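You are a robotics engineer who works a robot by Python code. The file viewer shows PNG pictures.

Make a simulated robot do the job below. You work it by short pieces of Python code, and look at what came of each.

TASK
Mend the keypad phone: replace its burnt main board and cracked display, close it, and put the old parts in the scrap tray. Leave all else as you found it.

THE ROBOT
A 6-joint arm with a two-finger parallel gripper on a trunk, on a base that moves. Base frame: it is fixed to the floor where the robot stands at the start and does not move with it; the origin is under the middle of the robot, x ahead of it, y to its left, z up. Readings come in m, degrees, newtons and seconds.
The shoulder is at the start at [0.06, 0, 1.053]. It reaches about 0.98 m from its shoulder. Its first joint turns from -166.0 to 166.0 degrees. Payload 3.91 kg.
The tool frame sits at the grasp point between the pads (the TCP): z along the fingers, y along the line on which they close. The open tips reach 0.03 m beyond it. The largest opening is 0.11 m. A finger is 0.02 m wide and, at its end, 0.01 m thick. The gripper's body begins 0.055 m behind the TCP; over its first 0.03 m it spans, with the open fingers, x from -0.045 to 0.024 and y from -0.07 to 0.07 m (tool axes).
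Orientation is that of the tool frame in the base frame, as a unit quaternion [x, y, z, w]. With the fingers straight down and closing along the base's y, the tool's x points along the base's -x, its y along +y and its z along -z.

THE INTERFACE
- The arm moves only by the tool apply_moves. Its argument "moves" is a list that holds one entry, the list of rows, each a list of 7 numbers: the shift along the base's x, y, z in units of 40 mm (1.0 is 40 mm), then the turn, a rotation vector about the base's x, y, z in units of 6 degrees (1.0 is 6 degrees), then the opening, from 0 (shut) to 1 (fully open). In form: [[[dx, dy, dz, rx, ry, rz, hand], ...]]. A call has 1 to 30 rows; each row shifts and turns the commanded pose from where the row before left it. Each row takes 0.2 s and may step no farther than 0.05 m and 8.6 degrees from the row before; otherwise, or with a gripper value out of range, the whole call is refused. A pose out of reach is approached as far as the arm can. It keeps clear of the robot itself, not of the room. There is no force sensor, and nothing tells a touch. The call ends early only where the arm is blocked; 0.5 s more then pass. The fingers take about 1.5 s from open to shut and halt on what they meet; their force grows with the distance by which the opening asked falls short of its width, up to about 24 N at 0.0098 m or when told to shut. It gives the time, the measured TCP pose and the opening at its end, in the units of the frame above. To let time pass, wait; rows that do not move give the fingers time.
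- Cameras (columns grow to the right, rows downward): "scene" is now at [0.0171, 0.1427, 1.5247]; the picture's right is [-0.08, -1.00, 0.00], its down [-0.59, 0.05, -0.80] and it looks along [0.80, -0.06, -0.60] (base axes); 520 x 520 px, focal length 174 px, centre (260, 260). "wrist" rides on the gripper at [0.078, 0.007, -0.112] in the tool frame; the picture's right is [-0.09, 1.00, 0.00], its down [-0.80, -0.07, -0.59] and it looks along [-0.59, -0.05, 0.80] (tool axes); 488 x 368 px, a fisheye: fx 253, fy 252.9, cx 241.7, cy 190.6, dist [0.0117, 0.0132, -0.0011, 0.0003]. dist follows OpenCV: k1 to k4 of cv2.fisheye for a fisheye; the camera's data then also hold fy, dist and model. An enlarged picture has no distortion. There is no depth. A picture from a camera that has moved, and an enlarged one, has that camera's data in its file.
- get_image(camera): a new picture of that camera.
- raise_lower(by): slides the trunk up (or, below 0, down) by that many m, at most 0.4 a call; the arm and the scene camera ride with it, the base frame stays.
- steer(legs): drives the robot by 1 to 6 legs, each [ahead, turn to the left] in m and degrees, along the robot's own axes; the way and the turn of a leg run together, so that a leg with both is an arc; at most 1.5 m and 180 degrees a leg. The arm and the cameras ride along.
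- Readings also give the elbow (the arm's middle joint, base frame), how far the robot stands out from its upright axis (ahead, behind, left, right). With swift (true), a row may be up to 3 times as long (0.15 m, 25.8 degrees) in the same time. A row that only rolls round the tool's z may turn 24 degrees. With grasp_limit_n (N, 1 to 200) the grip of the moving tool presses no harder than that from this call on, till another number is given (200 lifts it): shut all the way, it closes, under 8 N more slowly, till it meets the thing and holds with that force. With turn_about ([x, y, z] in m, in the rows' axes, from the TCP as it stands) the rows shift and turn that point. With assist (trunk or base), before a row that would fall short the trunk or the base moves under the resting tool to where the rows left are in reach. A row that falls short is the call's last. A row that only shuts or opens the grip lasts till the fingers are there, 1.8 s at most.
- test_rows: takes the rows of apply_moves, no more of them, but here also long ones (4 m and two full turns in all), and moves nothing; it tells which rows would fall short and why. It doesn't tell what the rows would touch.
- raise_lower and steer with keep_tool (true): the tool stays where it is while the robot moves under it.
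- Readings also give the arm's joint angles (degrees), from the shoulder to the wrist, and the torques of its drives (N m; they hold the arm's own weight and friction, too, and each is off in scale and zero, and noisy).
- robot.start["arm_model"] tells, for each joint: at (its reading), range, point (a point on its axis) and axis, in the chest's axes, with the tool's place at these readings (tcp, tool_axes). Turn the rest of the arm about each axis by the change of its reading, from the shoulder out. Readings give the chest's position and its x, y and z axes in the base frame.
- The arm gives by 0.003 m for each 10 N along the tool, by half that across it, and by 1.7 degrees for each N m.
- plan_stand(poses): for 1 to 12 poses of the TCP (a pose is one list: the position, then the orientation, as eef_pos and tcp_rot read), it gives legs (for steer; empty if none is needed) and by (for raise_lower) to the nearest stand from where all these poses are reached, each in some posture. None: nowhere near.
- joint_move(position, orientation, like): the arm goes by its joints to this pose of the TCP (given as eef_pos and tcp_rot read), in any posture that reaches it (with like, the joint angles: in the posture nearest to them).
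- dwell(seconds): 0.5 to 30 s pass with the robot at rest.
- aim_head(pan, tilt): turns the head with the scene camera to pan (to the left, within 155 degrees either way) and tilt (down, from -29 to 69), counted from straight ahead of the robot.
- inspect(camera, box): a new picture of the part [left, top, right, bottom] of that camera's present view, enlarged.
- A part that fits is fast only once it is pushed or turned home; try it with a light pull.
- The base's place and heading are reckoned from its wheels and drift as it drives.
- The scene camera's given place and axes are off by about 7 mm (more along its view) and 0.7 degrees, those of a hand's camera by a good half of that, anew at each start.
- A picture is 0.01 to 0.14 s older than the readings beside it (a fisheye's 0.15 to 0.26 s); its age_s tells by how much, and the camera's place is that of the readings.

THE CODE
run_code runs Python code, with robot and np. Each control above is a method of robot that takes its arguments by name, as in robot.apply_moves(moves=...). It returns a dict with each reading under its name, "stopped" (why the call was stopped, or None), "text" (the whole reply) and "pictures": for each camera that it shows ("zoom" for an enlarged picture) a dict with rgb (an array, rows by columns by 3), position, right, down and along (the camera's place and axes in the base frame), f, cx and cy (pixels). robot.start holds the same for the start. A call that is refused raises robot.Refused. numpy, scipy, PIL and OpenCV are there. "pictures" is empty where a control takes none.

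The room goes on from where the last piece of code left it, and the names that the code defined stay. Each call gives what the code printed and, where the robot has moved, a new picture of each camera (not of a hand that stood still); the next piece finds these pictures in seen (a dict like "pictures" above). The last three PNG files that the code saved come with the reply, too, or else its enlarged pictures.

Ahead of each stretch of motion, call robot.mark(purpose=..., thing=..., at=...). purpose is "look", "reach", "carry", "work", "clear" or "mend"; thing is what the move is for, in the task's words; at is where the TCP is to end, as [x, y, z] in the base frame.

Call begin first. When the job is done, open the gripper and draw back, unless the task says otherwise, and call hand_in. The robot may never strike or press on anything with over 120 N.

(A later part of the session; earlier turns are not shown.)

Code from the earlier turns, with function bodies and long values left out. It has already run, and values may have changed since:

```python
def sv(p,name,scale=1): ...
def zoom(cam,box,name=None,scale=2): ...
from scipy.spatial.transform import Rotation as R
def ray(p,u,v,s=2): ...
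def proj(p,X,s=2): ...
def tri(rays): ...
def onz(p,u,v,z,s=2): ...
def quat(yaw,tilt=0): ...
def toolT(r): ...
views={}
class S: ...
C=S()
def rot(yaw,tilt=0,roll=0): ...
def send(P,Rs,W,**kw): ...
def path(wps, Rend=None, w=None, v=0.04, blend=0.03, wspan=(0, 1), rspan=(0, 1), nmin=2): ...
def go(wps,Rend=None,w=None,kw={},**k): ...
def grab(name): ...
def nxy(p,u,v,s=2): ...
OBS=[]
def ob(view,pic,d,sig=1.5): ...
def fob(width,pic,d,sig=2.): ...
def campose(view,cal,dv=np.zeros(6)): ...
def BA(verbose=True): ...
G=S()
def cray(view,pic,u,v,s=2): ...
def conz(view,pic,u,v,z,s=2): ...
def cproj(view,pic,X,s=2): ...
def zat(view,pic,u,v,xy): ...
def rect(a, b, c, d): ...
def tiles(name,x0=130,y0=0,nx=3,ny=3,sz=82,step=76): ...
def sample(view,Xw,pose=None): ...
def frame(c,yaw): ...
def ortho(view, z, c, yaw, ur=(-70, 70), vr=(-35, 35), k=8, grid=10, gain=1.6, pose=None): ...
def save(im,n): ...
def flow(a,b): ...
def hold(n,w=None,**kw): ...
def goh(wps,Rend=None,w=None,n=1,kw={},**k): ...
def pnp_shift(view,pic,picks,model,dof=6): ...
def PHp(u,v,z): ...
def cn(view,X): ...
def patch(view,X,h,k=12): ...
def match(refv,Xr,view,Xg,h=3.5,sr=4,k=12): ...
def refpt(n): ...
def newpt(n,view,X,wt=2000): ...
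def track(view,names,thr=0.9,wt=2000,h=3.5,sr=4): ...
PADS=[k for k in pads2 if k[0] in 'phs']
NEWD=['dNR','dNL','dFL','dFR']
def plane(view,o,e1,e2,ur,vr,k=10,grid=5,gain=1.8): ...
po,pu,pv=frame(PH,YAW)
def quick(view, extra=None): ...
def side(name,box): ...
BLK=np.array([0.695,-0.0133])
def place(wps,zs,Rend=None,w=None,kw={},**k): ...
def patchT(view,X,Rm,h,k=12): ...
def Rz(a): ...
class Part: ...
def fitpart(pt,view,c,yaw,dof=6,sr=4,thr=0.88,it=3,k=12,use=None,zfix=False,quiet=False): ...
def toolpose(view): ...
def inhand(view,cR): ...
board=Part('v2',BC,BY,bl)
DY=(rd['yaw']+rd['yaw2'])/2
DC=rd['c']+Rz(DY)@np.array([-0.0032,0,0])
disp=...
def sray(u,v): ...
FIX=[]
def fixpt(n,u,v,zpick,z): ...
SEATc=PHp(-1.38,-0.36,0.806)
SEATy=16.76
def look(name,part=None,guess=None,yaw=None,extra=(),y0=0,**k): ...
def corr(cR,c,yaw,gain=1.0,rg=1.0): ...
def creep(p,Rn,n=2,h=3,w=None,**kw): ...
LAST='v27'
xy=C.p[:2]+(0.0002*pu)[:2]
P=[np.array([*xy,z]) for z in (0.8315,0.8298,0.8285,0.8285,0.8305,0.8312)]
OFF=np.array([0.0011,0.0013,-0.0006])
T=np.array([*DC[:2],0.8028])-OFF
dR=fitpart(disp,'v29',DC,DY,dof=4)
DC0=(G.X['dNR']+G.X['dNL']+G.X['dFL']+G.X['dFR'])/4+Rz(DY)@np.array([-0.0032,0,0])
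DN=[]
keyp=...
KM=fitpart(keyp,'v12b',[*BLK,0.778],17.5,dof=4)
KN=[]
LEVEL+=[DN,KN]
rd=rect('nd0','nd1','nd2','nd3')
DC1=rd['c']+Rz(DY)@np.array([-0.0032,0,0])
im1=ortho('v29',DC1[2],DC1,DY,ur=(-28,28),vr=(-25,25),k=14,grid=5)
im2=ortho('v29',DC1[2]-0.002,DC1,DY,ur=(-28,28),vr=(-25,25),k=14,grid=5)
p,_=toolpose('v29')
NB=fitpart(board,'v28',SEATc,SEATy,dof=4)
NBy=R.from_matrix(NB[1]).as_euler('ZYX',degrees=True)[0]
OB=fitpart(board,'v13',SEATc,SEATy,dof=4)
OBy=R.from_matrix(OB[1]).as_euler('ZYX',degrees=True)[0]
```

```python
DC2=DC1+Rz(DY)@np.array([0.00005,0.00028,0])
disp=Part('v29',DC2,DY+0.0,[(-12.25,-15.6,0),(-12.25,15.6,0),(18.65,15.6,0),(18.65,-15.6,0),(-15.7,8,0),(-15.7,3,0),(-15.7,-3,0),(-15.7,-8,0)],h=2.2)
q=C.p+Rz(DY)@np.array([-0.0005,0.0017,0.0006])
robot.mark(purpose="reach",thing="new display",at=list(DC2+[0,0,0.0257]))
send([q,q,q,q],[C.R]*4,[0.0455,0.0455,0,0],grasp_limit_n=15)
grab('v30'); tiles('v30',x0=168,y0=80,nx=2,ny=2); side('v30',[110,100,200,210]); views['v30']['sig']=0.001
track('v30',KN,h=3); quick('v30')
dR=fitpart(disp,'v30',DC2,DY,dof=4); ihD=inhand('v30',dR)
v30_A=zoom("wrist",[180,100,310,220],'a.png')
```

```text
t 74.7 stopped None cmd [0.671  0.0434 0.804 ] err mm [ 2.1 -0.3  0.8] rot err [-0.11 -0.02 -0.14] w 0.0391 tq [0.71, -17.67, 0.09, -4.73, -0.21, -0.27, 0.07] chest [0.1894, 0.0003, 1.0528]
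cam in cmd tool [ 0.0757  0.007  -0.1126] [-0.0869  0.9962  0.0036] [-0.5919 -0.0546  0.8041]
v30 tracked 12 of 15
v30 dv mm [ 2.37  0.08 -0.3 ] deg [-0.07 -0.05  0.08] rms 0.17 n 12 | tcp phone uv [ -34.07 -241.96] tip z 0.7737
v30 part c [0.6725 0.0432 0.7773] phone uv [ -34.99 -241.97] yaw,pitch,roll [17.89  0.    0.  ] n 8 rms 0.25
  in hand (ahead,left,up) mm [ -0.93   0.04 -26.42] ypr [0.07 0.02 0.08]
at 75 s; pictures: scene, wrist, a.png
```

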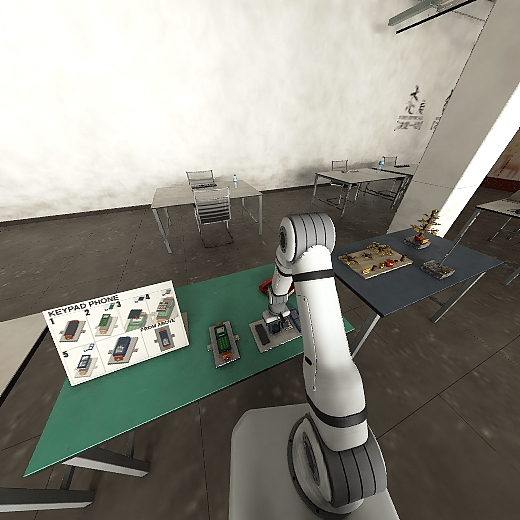

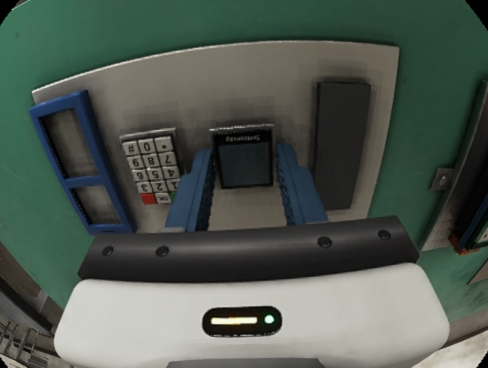

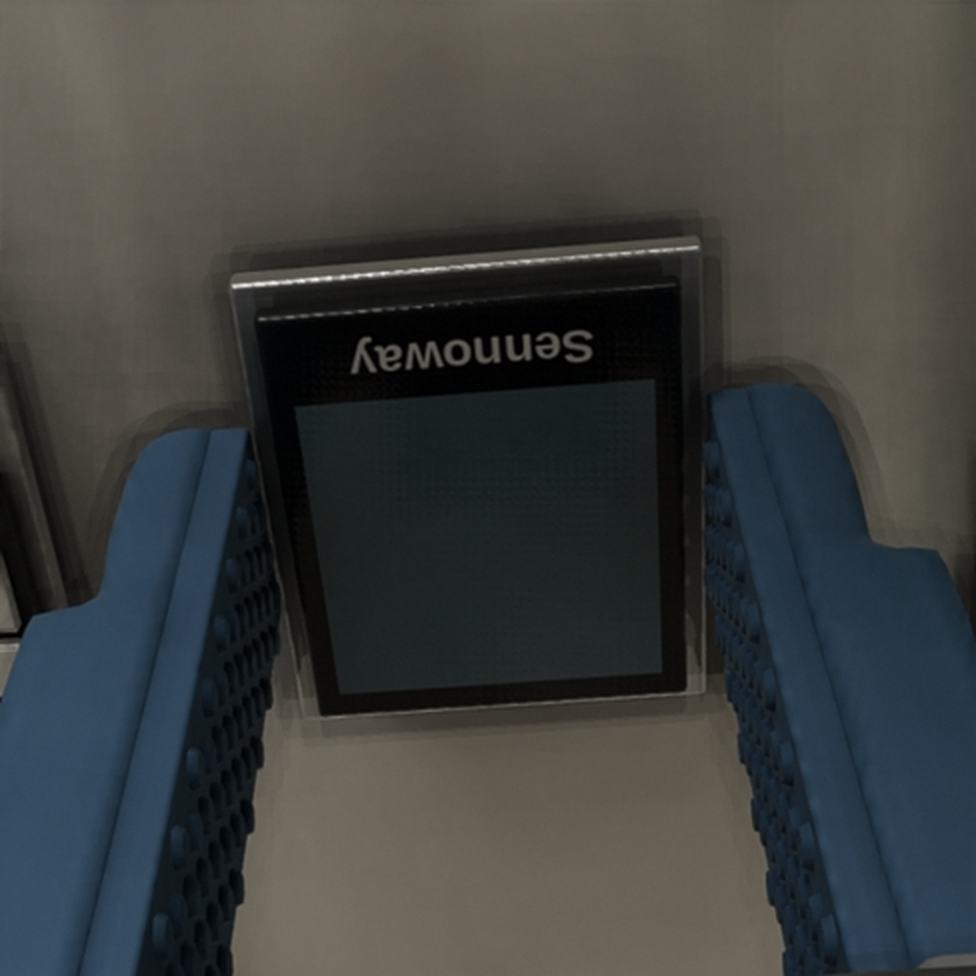

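```python
def onboard(Bp,u,v,z): return Bp[0]+Bp[1]@np.array([u,v,z])/1000
DT=onboard(NB,28.9,0,5.0)
OFF=np.array([0.0008,0.0009,-0.0005])
T=DT-Rz(NBy)@ihD[0]-OFF+[0,0,0.0052]
robot.mark(purpose="carry",thing="new display",at=list(DT-Rz(NBy)@ihD[0]))
place([[*C.p[:2],0.868],[*T[:2],0.878],[*T[:2],T[2]+0.008]],[T[2]+d/1000 for d in (3.5,1,0,0,0,0)],rot(NBy-0.07),blend=0.025,v=0.03,rspan=(0.2,0.8))
def look2(name,part,guess,yaw,y0=0,**k):
    global LAST
    grab(name); tiles(name,x0=130,y0=y0,nx=3); views[name]['sig']=0.001; LAST=name
    track(name,FIX,thr=0.92,h=3,wt=1200); track(name,BP,thr=0.93,h=3); quick(name)
    cR=fitpart(part,name,guess,yaw,**k); inhand(name,cR)
    l=NB[1].T@(cR[0]-NB[0])*1000; print('  on board',np.round(l,2),'ypr',np.round(R.from_matrix(NB[1].T@cR[1]).as_euler('ZYX',degrees=True),2)); return cR
BP=[]
for i,l in enumerate(board.L):
    newpt(f'nb{i}','v28',NB[0]+NB[1]@l); BP.append(f'nb{i}')
cR=look2('v31',disp,DT+[0,0,0.005],NBy,dof=4)
v31_A=zoom("wrist",[180,90,310,220],'a.png')
```

```text
t 79.0 stopped None cmd [0.662  0.2911 0.8434] err mm [0.8 0.7 1.7] rot err [-0.1  -0.13 -0.09] w 0.0391 tq [0.36, -19.65, -0.18, -6.56, -0.27, -0.21, 0.14] chest [0.1894, 0.0004, 1.0528]
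cam in cmd tool [ 0.0771  0.0071 -0.1114] [-0.0884  0.9962  0.0022] [-0.5931 -0.0544  0.8033]
v31 tracked 8 of 14
v31 tracked 16 of 24
v31 dv mm [1.27 0.41 0.69] deg [-0.14 -0.04  0.05] rms 10.35 n 24 | tcp phone uv [27.9  -1.57] tip z 0.81405
v31 part c [0.6623 0.2912 0.8177] phone uv [26.92 -1.63] yaw,pitch,roll [16.81  0.    0.  ] n 8 rms 0.3
  in hand (ahead,left,up) mm [ -0.98   0.01 -26.32] ypr [-0.   -0.    0.15]
  on board [29.16 -0.7  11.49] ypr [-0.03  0.    0.  ]
at 79 s; pictures: scene, wrist, a.png
```

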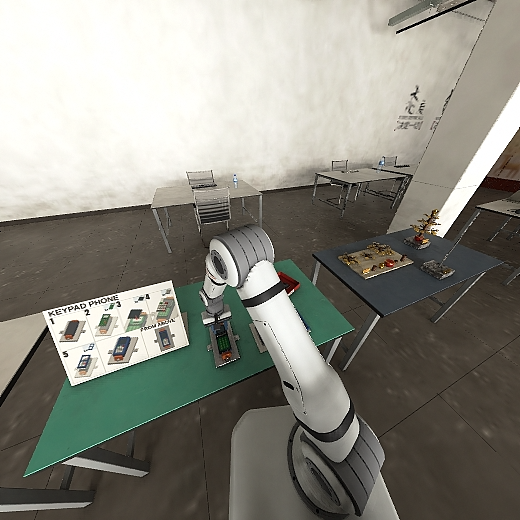

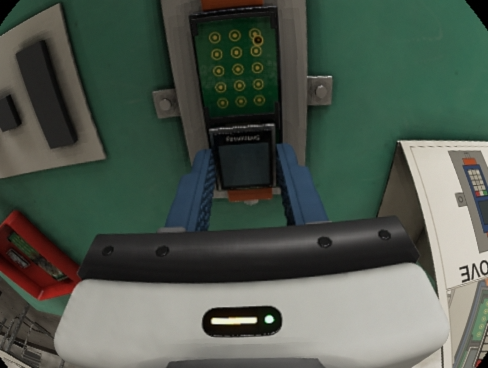

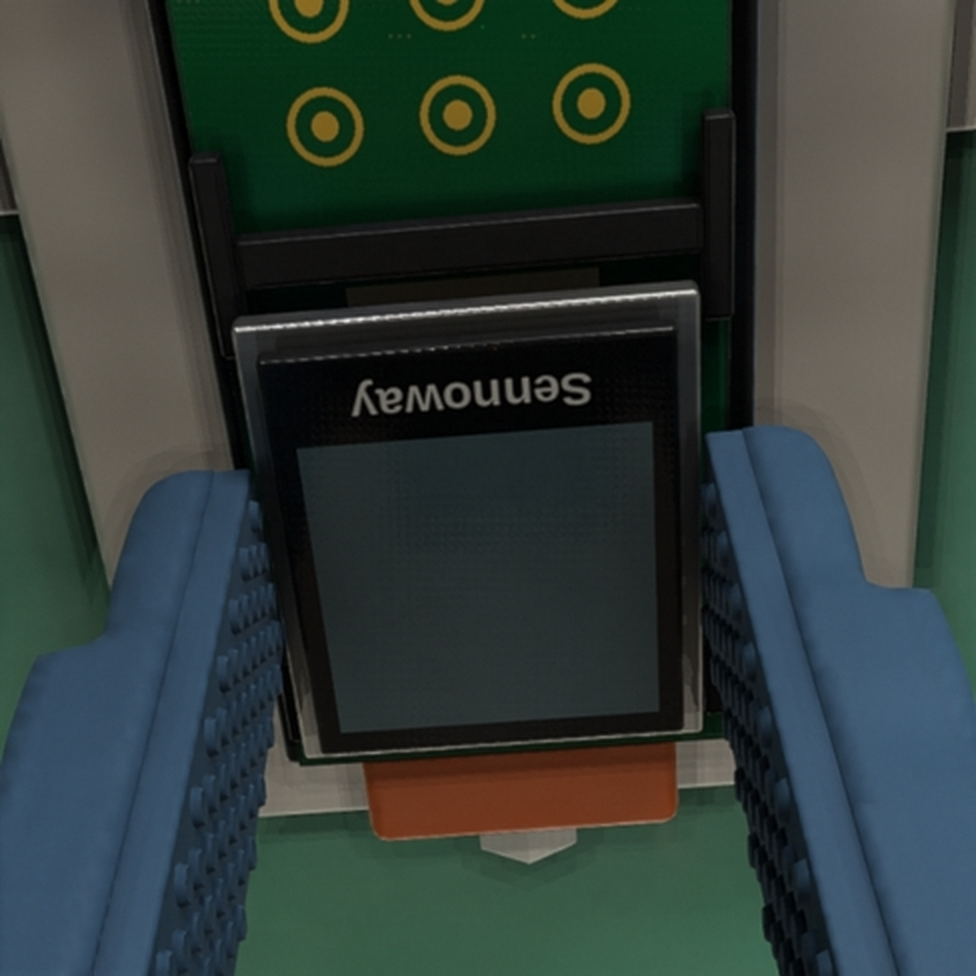

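```python
_quick=quick
def quick(view):
    _quick(view)
    bad=[o for o in OBS if o[0]==view and np.linalg.norm((cn(view,G.X[o[1]])-o[2])*o[3])>3]
    if bad:
        ids={id(o) for o in bad}; OBS[:]=[o for o in OBS if id(o) not in ids]; print('  dropped',[o[1] for o in bad]); _quick(view)
quick('v31'); cR=fitpart(disp,'v31',cR[0],cR[1],dof=4); l=NB[1].T@(cR[0]-NB[0])*1000; print(l)
d=np.array([28.9-l[0],-l[1],0])*0.85+[0,0,-3.1]
robot.mark(purpose="carry",thing="new display",at=list(DT-Rz(NBy)@ihD[0]))
creep(C.p+NB[1]@d/1000,C.R,n=2,h=3)
cR=look2('v32',disp,DT+[0,0,0.003],NBy,dof=4)
v32_A=zoom("wrist",[180,90,310,220],'a.png')
```

```text
v31 dv mm [1.27 0.41 0.69] deg [-0.14 -0.04  0.05] rms 10.35 n 24 | tcp phone uv [27.9  -1.57] tip z 0.81405
  dropped ['jL', 'nb16']
v31 dv mm [1.28 0.38 0.53] deg [-0.12 -0.08  0.03] rms 0.36 n 22 | tcp phone uv [27.9  -1.61] tip z 0.81388
v31 part c [0.6623 0.2912 0.8176] phone uv [26.92 -1.66] yaw,pitch,roll [16.8  0.   0. ] n 8 rms 0.32
[29.1599 -0.7314 11.3574]
t 80.1 stopped None cmd [0.6616 0.2917 0.8403] err mm [ 1.3  1.4 -1. ] rot err [-0.11 -0.02 -0.09] w 0.0391 tq [0.71, -19.47, -0.43, -6.64, -0.32, -0.34, 0.04] chest [0.1894, 0.0004, 1.0528]
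cam in cmd tool [ 0.0753  0.0075 -0.1118] [-0.0893  0.996   0.0035] [-0.5927 -0.0559  0.8035]
v32 tracked 7 of 14
v32 tracked 15 of 24
v32 dv mm [1.81 0.87 0.32] deg [-0.13 -0.05  0.03] rms 0.42 n 22 | tcp phone uv [28.33 -0.67] tip z 0.81057
v32 part c [0.6625 0.2922 0.8143] phone uv [27.35 -0.72] yaw,pitch,roll [16.8  0.   0. ] n 8 rms 0.29
  in hand (ahead,left,up) mm [ -0.98   0.01 -26.31] ypr [-0.    0.01  0.13]
  on board [29.59  0.21  8.03] ypr [-0.04  0.    0.  ]
at 80 s; pictures: scene, wrist, a.png
```

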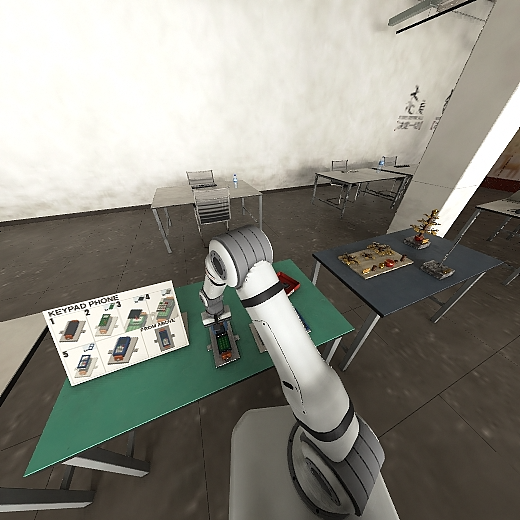

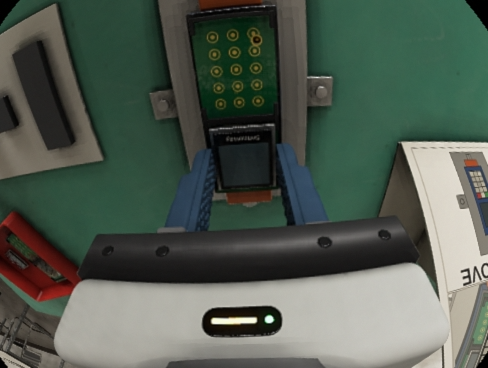

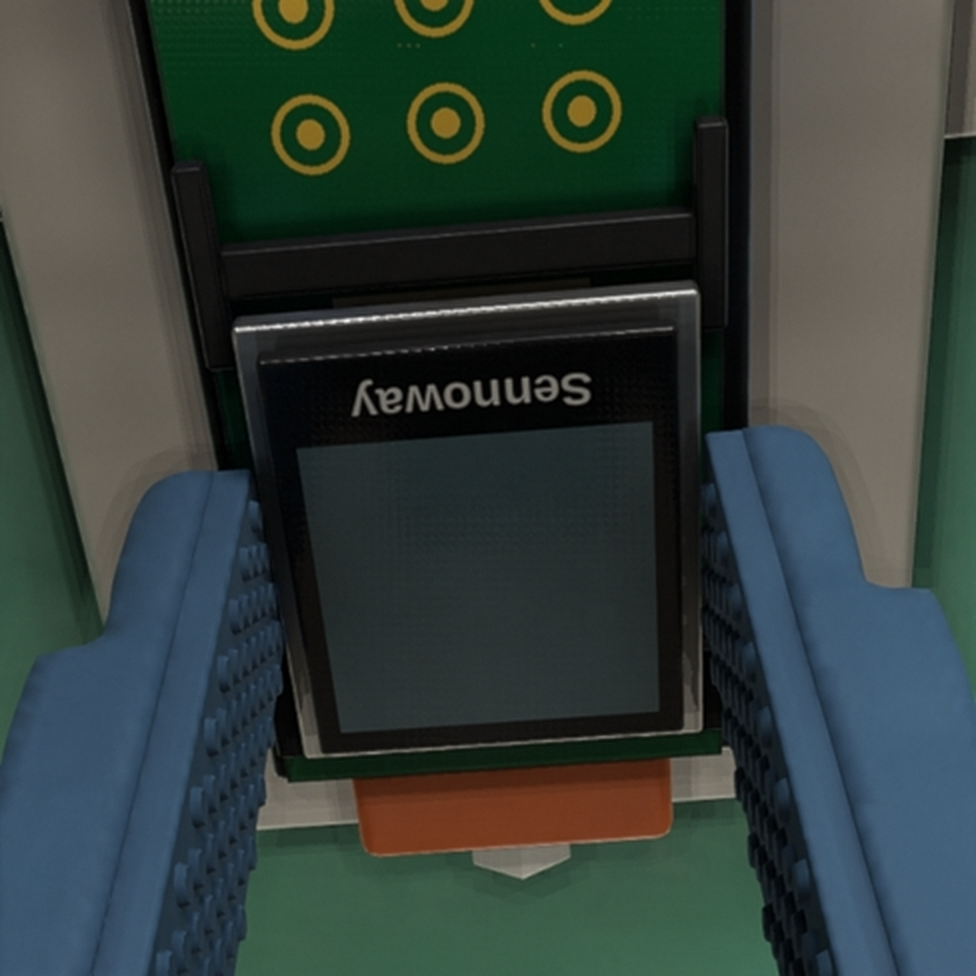

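```python
od=fitpart(disp,'v13',onboard(OB,28.9,0,5),OBy,dof=4,thr=0.8,use=[0,1,2,5]); print('old on old board',OB[1].T@(od[0]-OB[0])*1000)
l=NB[1].T@(cR[0]-NB[0])*1000
p=C.p+NB[1]@np.array([28.9-l[0],-l[1],0])/1000
robot.mark(purpose="carry",thing="new display",at=list(DT-Rz(NBy)@ihD[0]))
P=[p+[0,0,-d/1000] for d in (0.1,0.4,1.0,1.8,2.6,3.3,3.3,3.3,3.3)]
send(P,[C.R]*len(P),[0]*len(P))
cR=look2('v33',disp,DT,NBy,dof=4)
v33_A=zoom("wrist",[180,90,310,220],'a.png')
```

```text
v13 part c [0.6617 0.2919 0.8116] phone uv [26.52 -0.76] yaw,pitch,roll [16.6  0.   0. ] n 3 rms 0.15
old on old board [28.6692 -0.0883  5.4191]
t 82.0 stopped None cmd [0.661  0.2913 0.837 ] err mm [0.8 1.  0.7] rot err [-0.1  -0.13 -0.09] w 0.0391 tq [0.96, -18.93, -0.28, -6.02, -0.22, -0.31, 0.08] chest [0.1893, 0.0003, 1.0528]
cam in cmd tool [ 0.0764  0.0077 -0.1121] [-0.0877  0.9962  0.0033] [-0.5919 -0.0546  0.8042]
v33 tracked 8 of 14
v33 tracked 14 of 24
v33 dv mm [1.71 0.55 0.64] deg [-0.08 -0.06  0.04] rms 10.21 n 22 | tcp phone uv [27.44 -1.16] tip z 0.8076
  dropped ['jL']
v33 dv mm [1.7  0.54 0.6 ] deg [-0.07 -0.11  0.03] rms 0.3 n 21 | tcp phone uv [27.43 -1.17] tip z 0.80755
v33 part c [0.6617 0.2915 0.8116] phone uv [26.44 -1.19] yaw,pitch,roll [16.81  0.    0.  ] n 8 rms 0.28
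  in hand (ahead,left,up) mm [ -1.03   0.02 -25.9 ] ypr [0.01 0.09 0.1 ]
  on board [28.68 -0.26  5.42] ypr [-0.03  0.    0.  ]
at 82 s; pictures: scene, wrist, a.png
```

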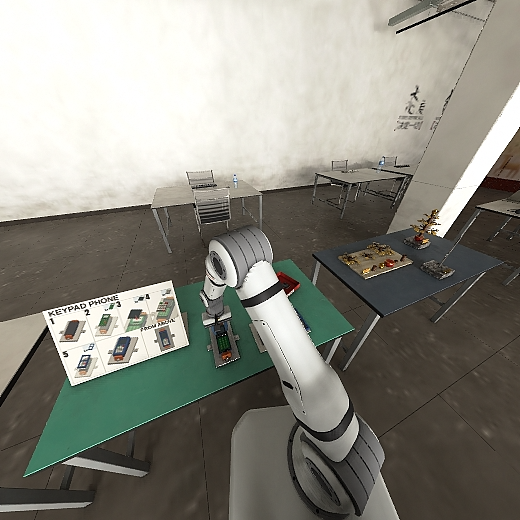

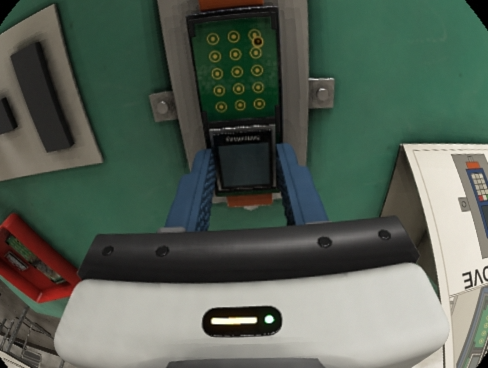

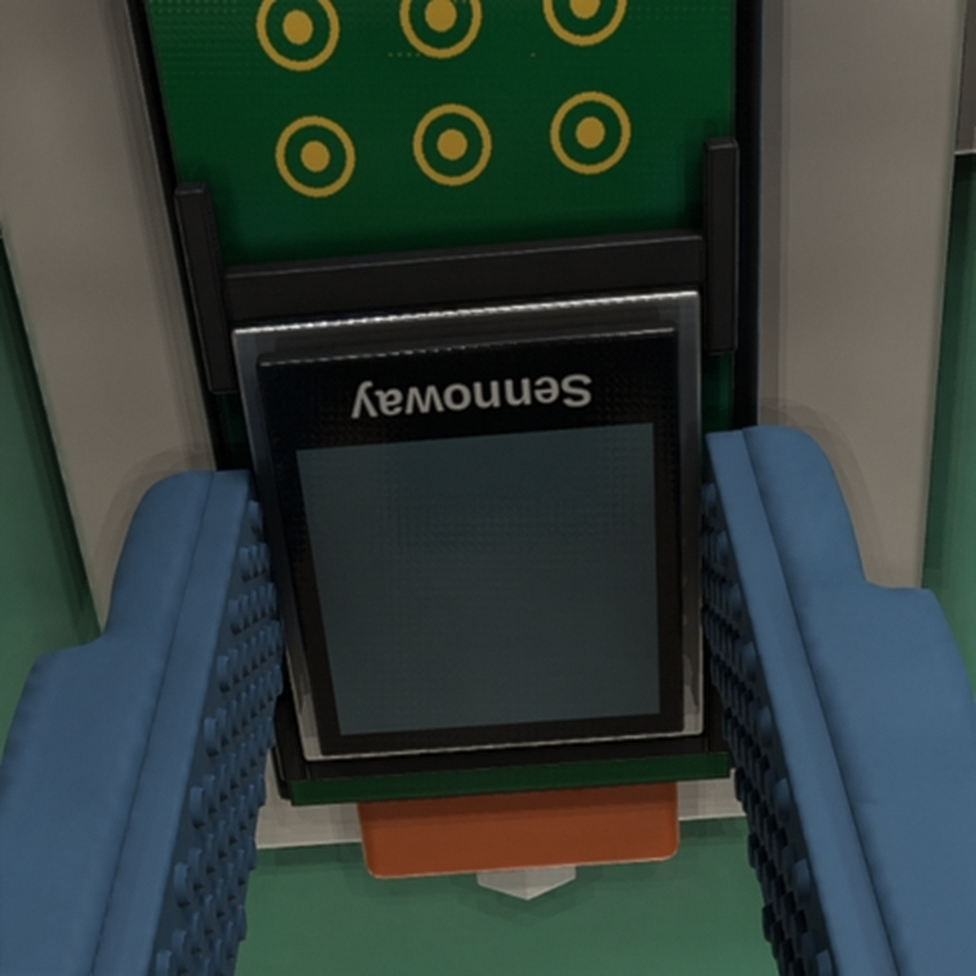

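```python
oldd=Part('v13',onboard(OB,28.9,0,5),OBy,[(8,-5,0),(-15.7,8,0),(-15.7,-7,0),(-12.25,15.6,0),(-12.25,-15.6,0),(17,15,0),(15,0,0),(-5,-8,0)],h=2.5)
G.dv['v14']=G.dv['v13'].copy()
for v in ('v13','v14'):
    b=fitpart(board,v,OB[0],OB[1],dof=4,quiet=True); d_=fitpart(oldd,v,onboard(OB,28.9,0,5),OBy,dof=4,quiet=True)
    print(v,'old display on board',np.round(b[1].T@(d_[0]-b[0])*1000,2),np.round(R.from_matrix(b[1].T@d_[1]).as_euler('ZYX',degrees=True),2))
G.dv['v5']=G.dv['v4'].copy()
k4=fitpart(keyp,'v4',PHp(-29.9,-0.7,G.X['key21'][2]),SEATy,dof=4); k9=fitpart(keyp,'v9',*k4,dof=4); k10=fitpart(keyp,'v10',*k4,dof=4)
print('keypad on old board',OB[1].T@(k9[0]-OB[0])*1000)
p0=C.p.copy()
robot.mark(purpose="work",thing="new display",at=list(DT-Rz(NBy)@ihD[0]))
P=[p0+[0,0,-d/1000] for d in (1,2,3,3,3,1.5,0.3,0.3)]
send(P,[C.R]*len(P),[0]*len(P))
cR=look2('v34',disp,DT,NBy,dof=4)
v34_A=zoom("wrist",[180,90,310,220],'a.png')
```

```text
v13 old display on board [28.92 -0.    4.96] [-0.  0.  0.]
v14 old display on board [29.08 -0.3   4.8 ] [-0.06  0.    0.  ]
v4 part c [0.6078 0.2757 0.8127] phone uv [-29.75  -0.7 ] yaw,pitch,roll [17.07  0.    0.  ] n 15 rms 3.67
v9 part c [0.6078 0.2757 0.8129] phone uv [-29.77  -0.68] yaw,pitch,roll [16.77  0.    0.  ] n 15 rms 0.05
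v10 part c [0.6079 0.2761 0.8127] phone uv [-29.52  -0.39] yaw,pitch,roll [16.72  0.    0.  ] n 14 rms 1.34
keypad on old board [-27.6203  -0.0185   6.6961]
t 83.7 stopped None cmd [0.661  0.2913 0.8367] err mm [0.6 1.2 0.7] rot err [-0.1  -0.13 -0.09] w 0.0391 tq [0.93, -19.04, -0.43, -6.44, -0.3, -0.24, 0.09] chest [0.1894, 0.0004, 1.0527]
cam in cmd tool [ 0.0767  0.0079 -0.1121] [-0.0876  0.9961  0.003 ] [-0.5922 -0.0544  0.804 ]
v34 tracked 8 of 14
v34 tracked 15 of 24
v34 dv mm [1.35 0.71 0.58] deg [-0.05 -0.16 -0.  ] rms 8.73 n 23 | tcp phone uv [27.15 -0.9 ] tip z 0.80724
  dropped ['jL']
v34 dv mm [1.33 0.72 0.54] deg [-0.05 -0.24  0.02] rms 0.33 n 22 | tcp phone uv [27.13 -0.88] tip z 0.80719
v34 part c [0.6615 0.2917 0.8116] phone uv [26.21 -0.92] yaw,pitch,roll [16.81  0.    0.  ] n 8 rms 0.28
  in hand (ahead,left,up) mm [ -1.01   0.01 -25.6 ] ypr [0.02 0.21 0.12]
  on board [28.45  0.01  5.36] ypr [-0.03  0.    0.  ]
at 84 s; pictures: scene, wrist, a.png
```

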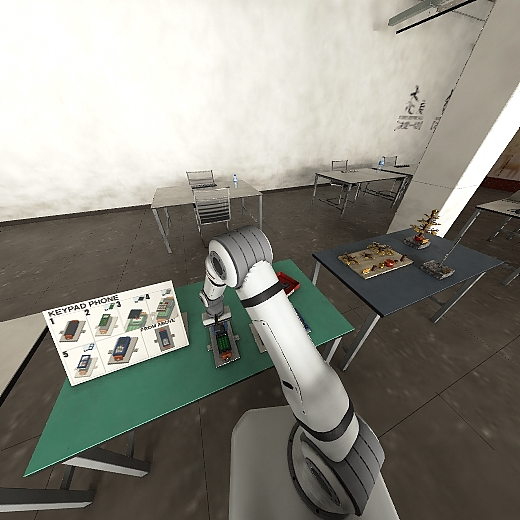

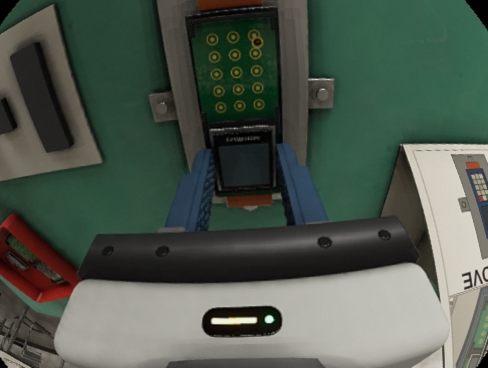

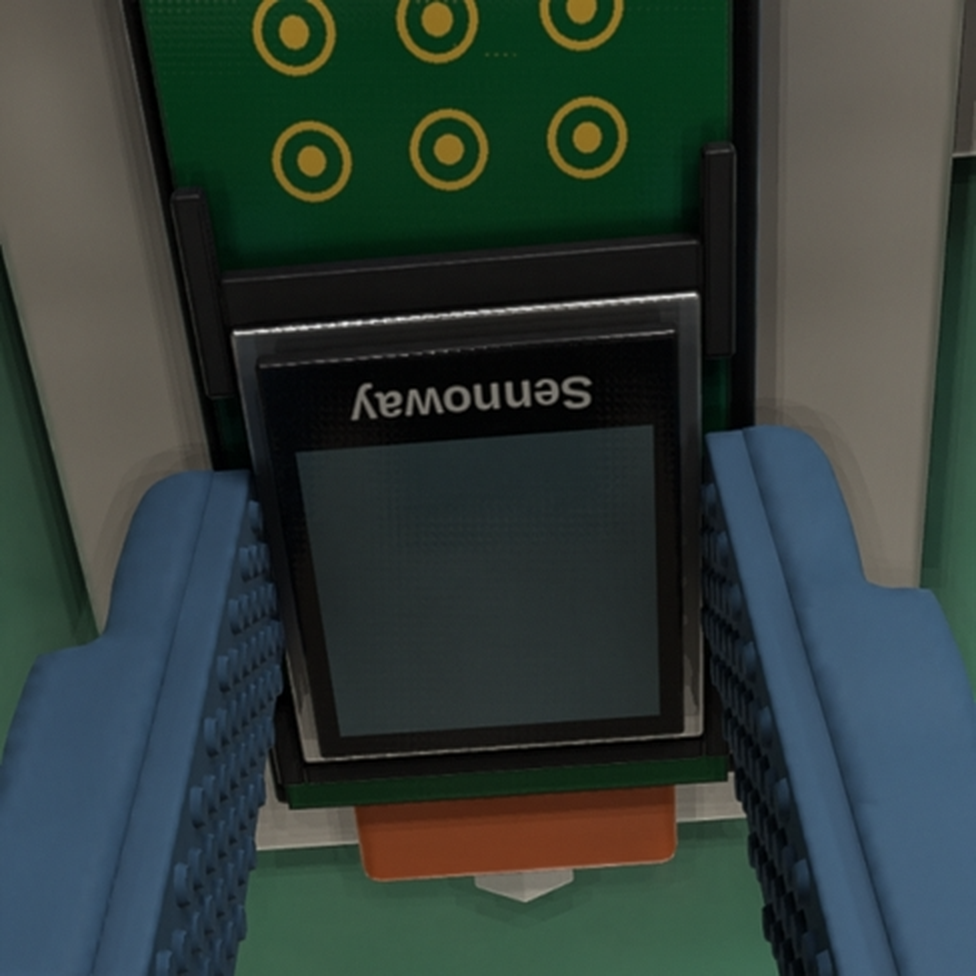

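```python
robot.mark(purpose="clear",thing="new display",at=[*C.p[:2],0.86])
hold(1,0.047)
cR=look2('v35',disp,DT,NBy,dof=4)
KM=fitpart(keyp,'v12b',*KM,dof=4); KMy=R.from_matrix(KM[1]).as_euler('ZYX',degrees=True)[0]
OFF=np.array([0.0015,-0.0002,-0.0006])
T=KM[0]+[0,0,0.0241]-OFF
robot.mark(purpose="reach",thing="keypad",at=list(T+OFF))
place([[*C.p[:2],0.874],[*T[:2],0.86],[*T[:2],T[2]+0.013]],[T[2]+d/1000 for d in (7.5,3.8,1.3,0,0,0)],rot(KMy),0.047,blend=0.03)
grab('v36'); tiles('v36',x0=168,y0=80,nx=2,ny=2); views['v36']['sig']=0.001
track('v36',KN,h=3); quick('v36')
kR=fitpart(keyp,'v36',*KM,dof=4); ih=inhand('v36',kR)
v36_A=zoom("wrist",[170,80,320,220],'a.png')
```

```text
t 84.7 stopped None cmd [0.661  0.2913 0.8367] err mm [0.7 1.2 0.5] rot err [-0.1  -0.13 -0.09] w 0.0472 tq [0.55, -19.28, -0.11, -6.89, -0.24, -0.23, 0.12] chest [0.1894, 0.0004, 1.0528]
cam in cmd tool [ 0.0766  0.0079 -0.1119] [-0.0876  0.9961  0.003 ] [-0.5921 -0.0544  0.8041]
v35 tracked 8 of 14
v35 tracked 13 of 24
v35 dv mm [1.57 0.72 0.41] deg [-0.07 -0.03  0.01] rms 11.07 n 21 | tcp phone uv [27.37 -0.95] tip z 0.80707
  dropped ['jL']
v35 dv mm [1.54 0.74 0.36] deg [-0.06 -0.11  0.03] rms 0.32 n 20 | tcp phone uv [27.34 -0.93] tip z 0.80702
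v35 part c [0.6615 0.2917 0.8117] phone uv [26.27 -0.95] yaw,pitch,roll [16.81  0.    0.  ] n 8 rms 0.26
  in hand (ahead,left,up) mm [ -1.11   0.02 -25.32] ypr [0.01 0.08 0.09]
  on board [28.51 -0.02  5.47] ypr [-0.03  0.    0.  ]
v12b part c [ 0.6946 -0.0139  0.7785] phone uv [ -30.4  -303.06] yaw,pitch,roll [17.79  0.    0.  ] n 13 rms 0.39
t 88.6 stopped None cmd [ 0.6931 -0.0137  0.8032] err mm [ 1.5 -0.5  1.3] rot err [-0.24  0.08  0.04] w 0.0472 tq [0.74, -18.68, -0.4, -4.93, -0.25, -0.22, 0.03] chest [0.1893, 0.0003, 1.0528]
cam in cmd tool [ 0.0752  0.008  -0.1134] [-0.086   0.9963  0.0049] [-0.5917 -0.055   0.8043]
v36 tracked 14 of 15
v36 dv mm [2.29 1.2  0.98] deg [-0.1   0.01 -0.01] rms 1.13 n 14 | tcp phone uv [ -29.23 -301.95] tip z 0.77416
  dropped ['km12']
v36 dv mm [2.34 1.2  0.88] deg [-0.03  0.02  0.05] rms 0.16 n 13 | tcp phone uv [ -29.19 -301.96] tip z 0.77407
v36 part c [ 0.6946 -0.0139  0.7785] phone uv [ -30.41 -303.06] yaw,pitch,roll [17.78  0.    0.  ] n 13 rms 0.37
  in hand (ahead,left,up) mm [ -1.23  -1.07 -25.58] ypr [-0.07 -0.03  0.02]
at 89 s; pictures: scene, wrist, a.png
```

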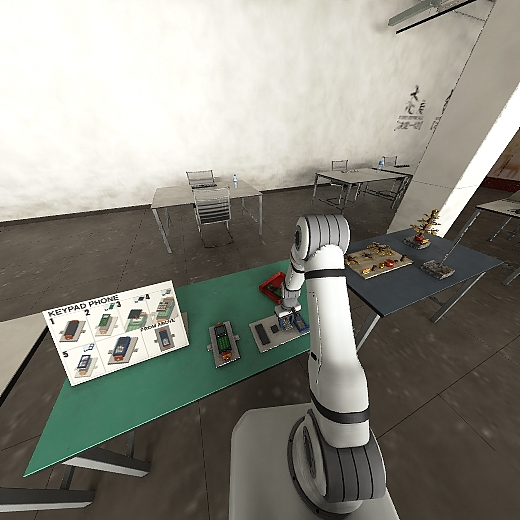

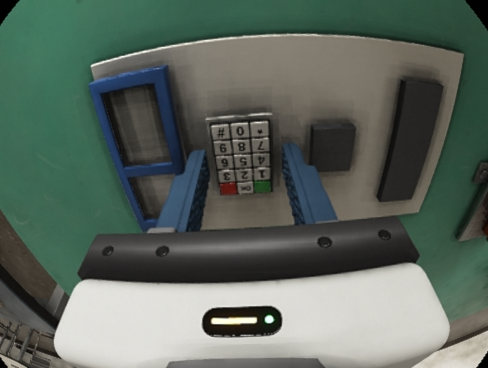

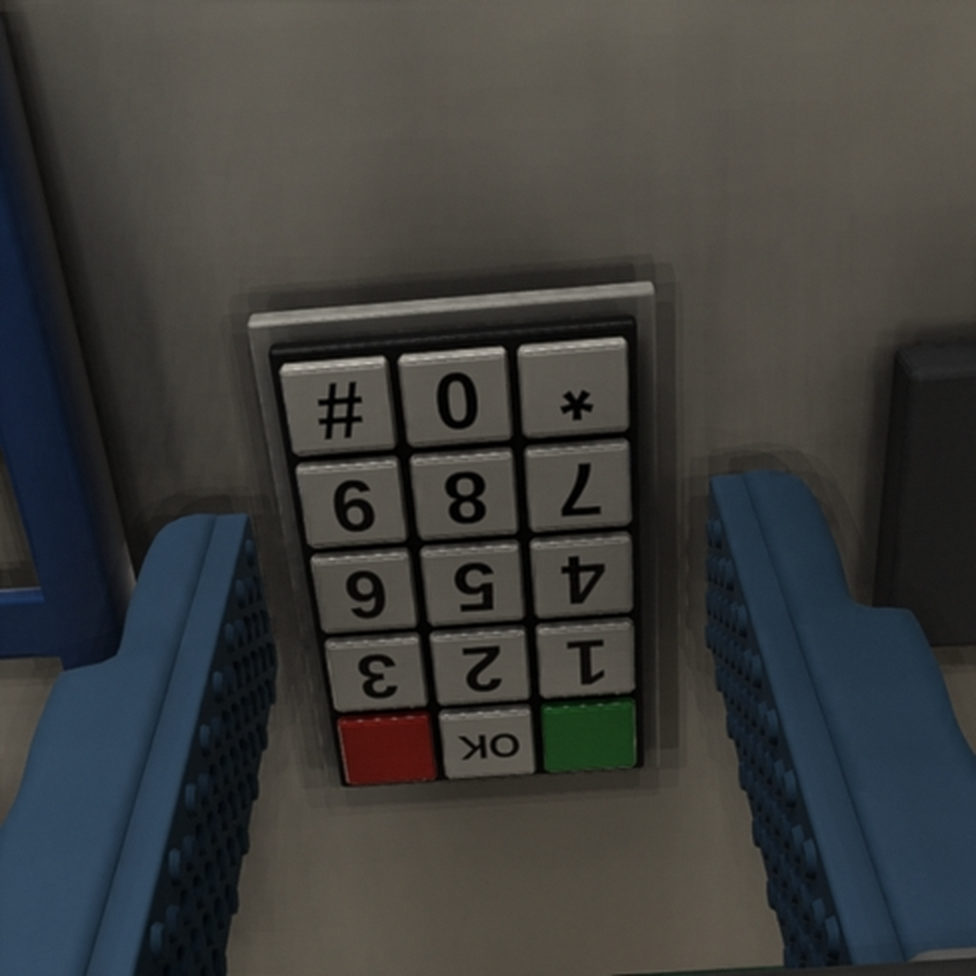

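```python
q=C.p+Rz(KMy)@np.array([-0.0007,-0.0010,-0.0015])
robot.mark(purpose="reach",thing="keypad",at=list(KM[0]+[0,0,0.024]))
send([q,q,q,q],[C.R]*4,[0.0445,0.0445,0,0],grasp_limit_n=15)
grab('v37'); tiles('v37',x0=168,y0=80,nx=2,ny=2); G.dv['v37']=G.dv['v36'].copy()
kR=fitpart(keyp,'v37',*KM,dof=4); ihK=inhand('v37',kR)
print('first grip:'); inhand('v11',fitpart(keyp,'v11',k10[0]+[0,0,0.027],k10[1],dof=4))
v37_A=zoom("wrist",[180,80,310,210],'a.png')
```

```text
t 90.0 stopped None cmd [ 0.6927 -0.0149  0.8017] err mm [1.2 0.5 2.2] rot err [-0.24  0.08  0.04] w 0.039 tq [1.06, -17.31, -0.26, -5.23, -0.25, -0.31, 0.05] chest [0.1893, 0.0003, 1.0528]
cam in cmd tool [ 0.076   0.0052 -0.1139] [-0.089   0.9959  0.0036] [-0.5907 -0.0557  0.805 ]
v37 part c [ 0.6955 -0.0135  0.7784] phone uv [ -29.43 -302.92] yaw,pitch,roll [18.06  0.    0.  ] n 12 rms 0.35
  in hand (ahead,left,up) mm [  0.45   0.06 -24.2 ] ypr [ 0.22 -0.03  0.02]
first grip:
v11 part c [0.6083 0.2758 0.8398] phone uv [-29.28  -0.77] yaw,pitch,roll [16.78  0.    0.  ] n 13 rms 0.09
  in hand (ahead,left,up) mm [ -0.06   0.04 -23.49] ypr [ 0.04  0.24 -0.07]
at 90 s; pictures: scene, wrist, a.png
```

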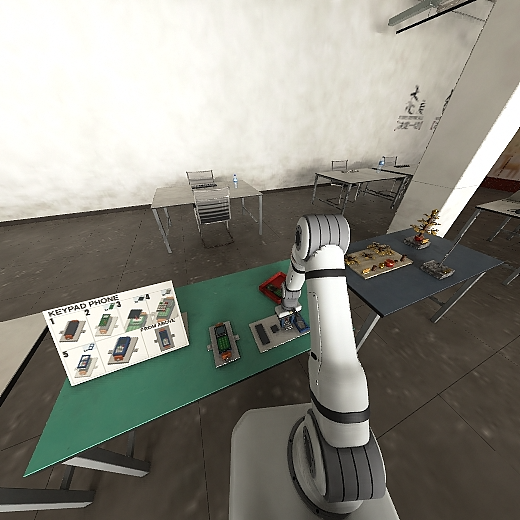

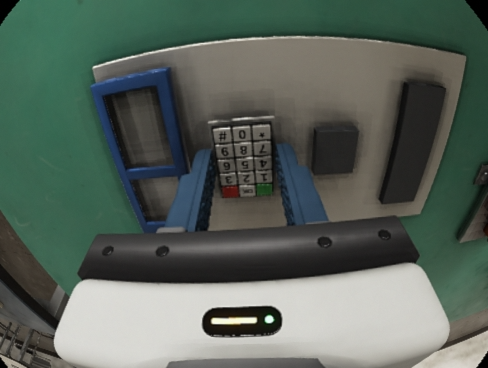

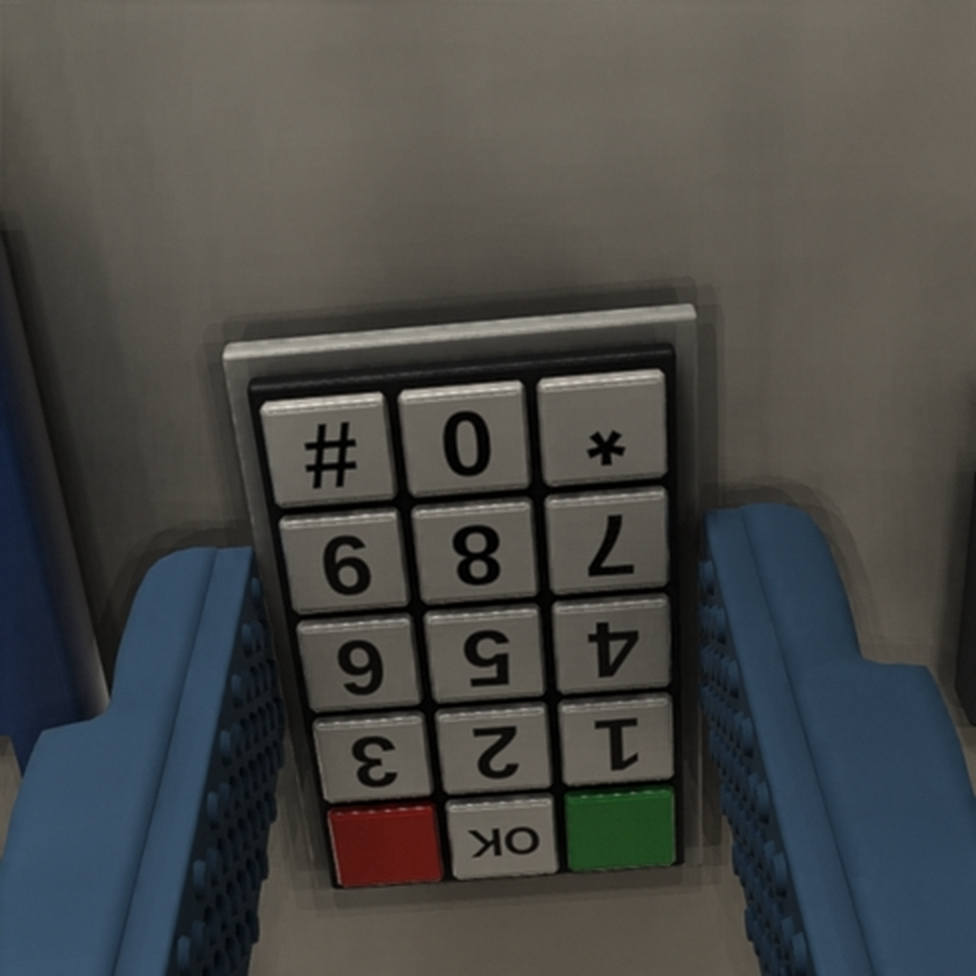

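```python
nb35=fitpart(board,'v35',*NB,dof=4,use=range(15))
D35=fitpart(disp,'v35',DT,NBy,dof=4)
DP=[]
for i,l in enumerate(disp.L):
    newpt(f'dp{i}','v35',D35[0]+D35[1]@l); DP.append(f'dp{i}')
FIX=[n for n in FIX if n!='jL']
KT=onboard(NB,-27.62,-0.02,6.70)
OFF=np.array([0.0011,0.0007,0.0003])
T=KT-Rz(NBy)@ihK[0]-OFF+[0,0,0.0048]
robot.mark(purpose="carry",thing="keypad",at=list(KT-Rz(NBy)@ihK[0]))
place([[*C.p[:2],0.868],[*T[:2],0.878],[*T[:2],T[2]+0.008]],[T[2]+d/1000 for d in (3.5,1,0,0,0,0)],rot(NBy-0.1),blend=0.025,v=0.03,rspan=(0.2,0.8))
def look3(name,part,guess,yaw,y0=20,**k):
    global LAST
    grab(name); tiles(name,x0=130,y0=y0,nx=3); views[name]['sig']=0.001; LAST=name
    track(name,FIX,thr=0.90,h=3,wt=1200); track(name,DP,thr=0.92,h=2.2); quick(name)
    cR=fitpart(part,name,guess,yaw,**k); inhand(name,cR)
    l=NB[1].T@(cR[0]-NB[0])*1000; print('  on board',np.round(l,2),'ypr',np.round(R.from_matrix(NB[1].T@cR[1]).as_euler('ZYX',degrees=True),2)); return cR
cR=look3('v38',keyp,KT+[0,0,0.005],NBy,dof=4)
v38_A=zoom("wrist",[170,75,320,225],'a.png')
```

```text
v35 part c [0.6342 0.2834 0.8063] phone uv [-2.26 -0.94] yaw,pitch,roll [16.86  0.    0.  ] n 14 rms 0.1
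v35 part c [0.6615 0.2917 0.8117] phone uv [26.27 -0.95] yaw,pitch,roll [16.81  0.    0.  ] n 8 rms 0.26
t 94.9 stopped None cmd [0.6063 0.2745 0.8416] err mm [1.9 0.1 0.8] rot err [-0.21 -0.15  0.05] w 0.039 tq [1.21, -17.99, -0.12, -6.08, -0.27, -0.29, 0.1] chest [0.1894, 0.0004, 1.0528]
cam in cmd tool [ 0.0772  0.0049 -0.1113] [-0.0886  0.996   0.0012] [-0.5908 -0.0535  0.8051]
v38 tracked 7 of 13
v38 tracked 6 of 8
v38 dv mm [ 1.3  -1.31  0.41] deg [-0.03 -0.07  0.09] rms 0.69 n 13 | tcp phone uv [-30.7   -3.03] tip z 0.81204
v38 part c [0.6079 0.2734 0.8181] phone uv [-30.31  -3.  ] yaw,pitch,roll [16.98  0.    0.  ] n 14 rms 0.75
  in hand (ahead,left,up) mm [  0.36   0.06 -23.93] ypr [0.15 0.05 0.05]
  on board [-28.07  -2.03  11.88] ypr [0.14 0.   0.  ]
at 95 s; pictures: scene, wrist, a.png
```

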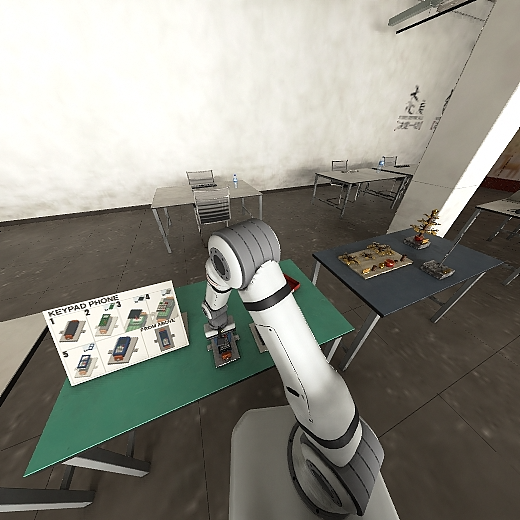

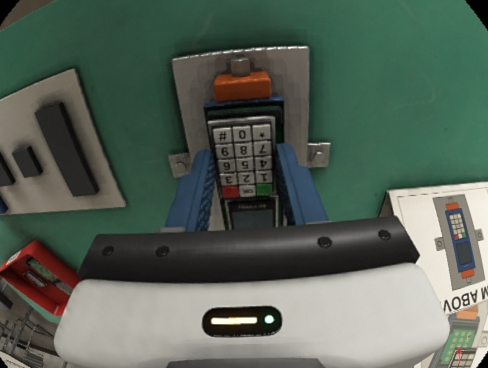

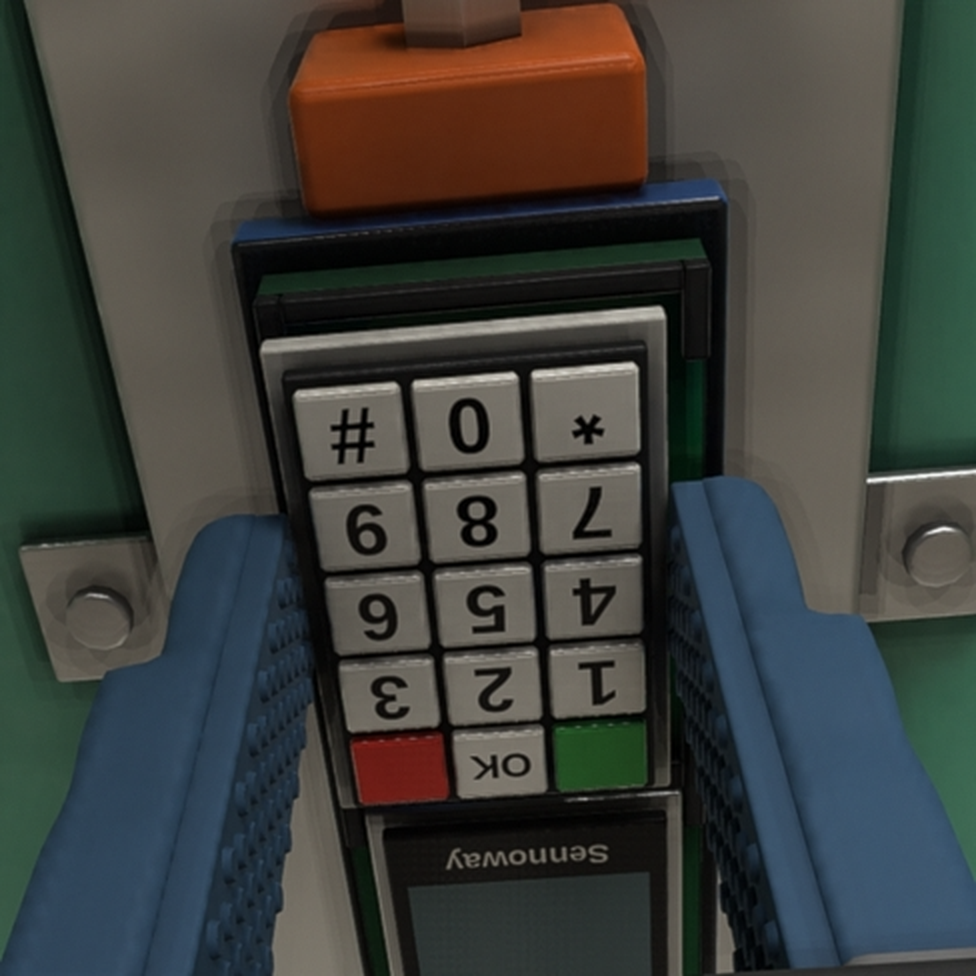

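```python
robot.mark(purpose="carry",thing="keypad",at=list(KT-Rz(NBy)@ihK[0]))
creep(C.p+NB[1]@np.array([0.2,1.7,-2.1])/1000,R.from_euler('z',-0.08,degrees=True)*C.R,n=2,h=3)
cR=look3('v39',keyp,KT+[0,0,0.003],NBy,dof=4)
v39_A=zoom("wrist",[180,80,310,210],'a.png')
```

```text
t 96.0 stopped None cmd [0.606  0.2762 0.8395] err mm [-0.1 -0.3 -0.5] rot err [-0.21 -0.15  0.13] w 0.039 tq [1.07, -17.08, -0.49, -6.14, -0.27, -0.32, 0.05] chest [0.1893, 0.0003, 1.0528]
cam in cmd tool [ 0.0763  0.006  -0.1129] [-0.0872  0.9961  0.0036] [-0.5924 -0.0547  0.8038]
v39 tracked 8 of 13
v39 tracked 6 of 8
v39 dv mm [ 0.57 -0.76  0.18] deg [-0.04 -0.06  0.14] rms 0.63 n 14 | tcp phone uv [-31.04  -0.59] tip z 0.80971
v39 part c [0.6069 0.2756 0.8157] phone uv [-30.64  -0.57] yaw,pitch,roll [16.93  0.    0.  ] n 15 rms 0.62
  in hand (ahead,left,up) mm [  0.38   0.05 -23.95] ypr [0.14 0.05 0.06]
  on board [-28.4    0.4    9.52] ypr [0.09 0.   0.  ]
at 96 s; pictures: scene, wrist, a.png
```

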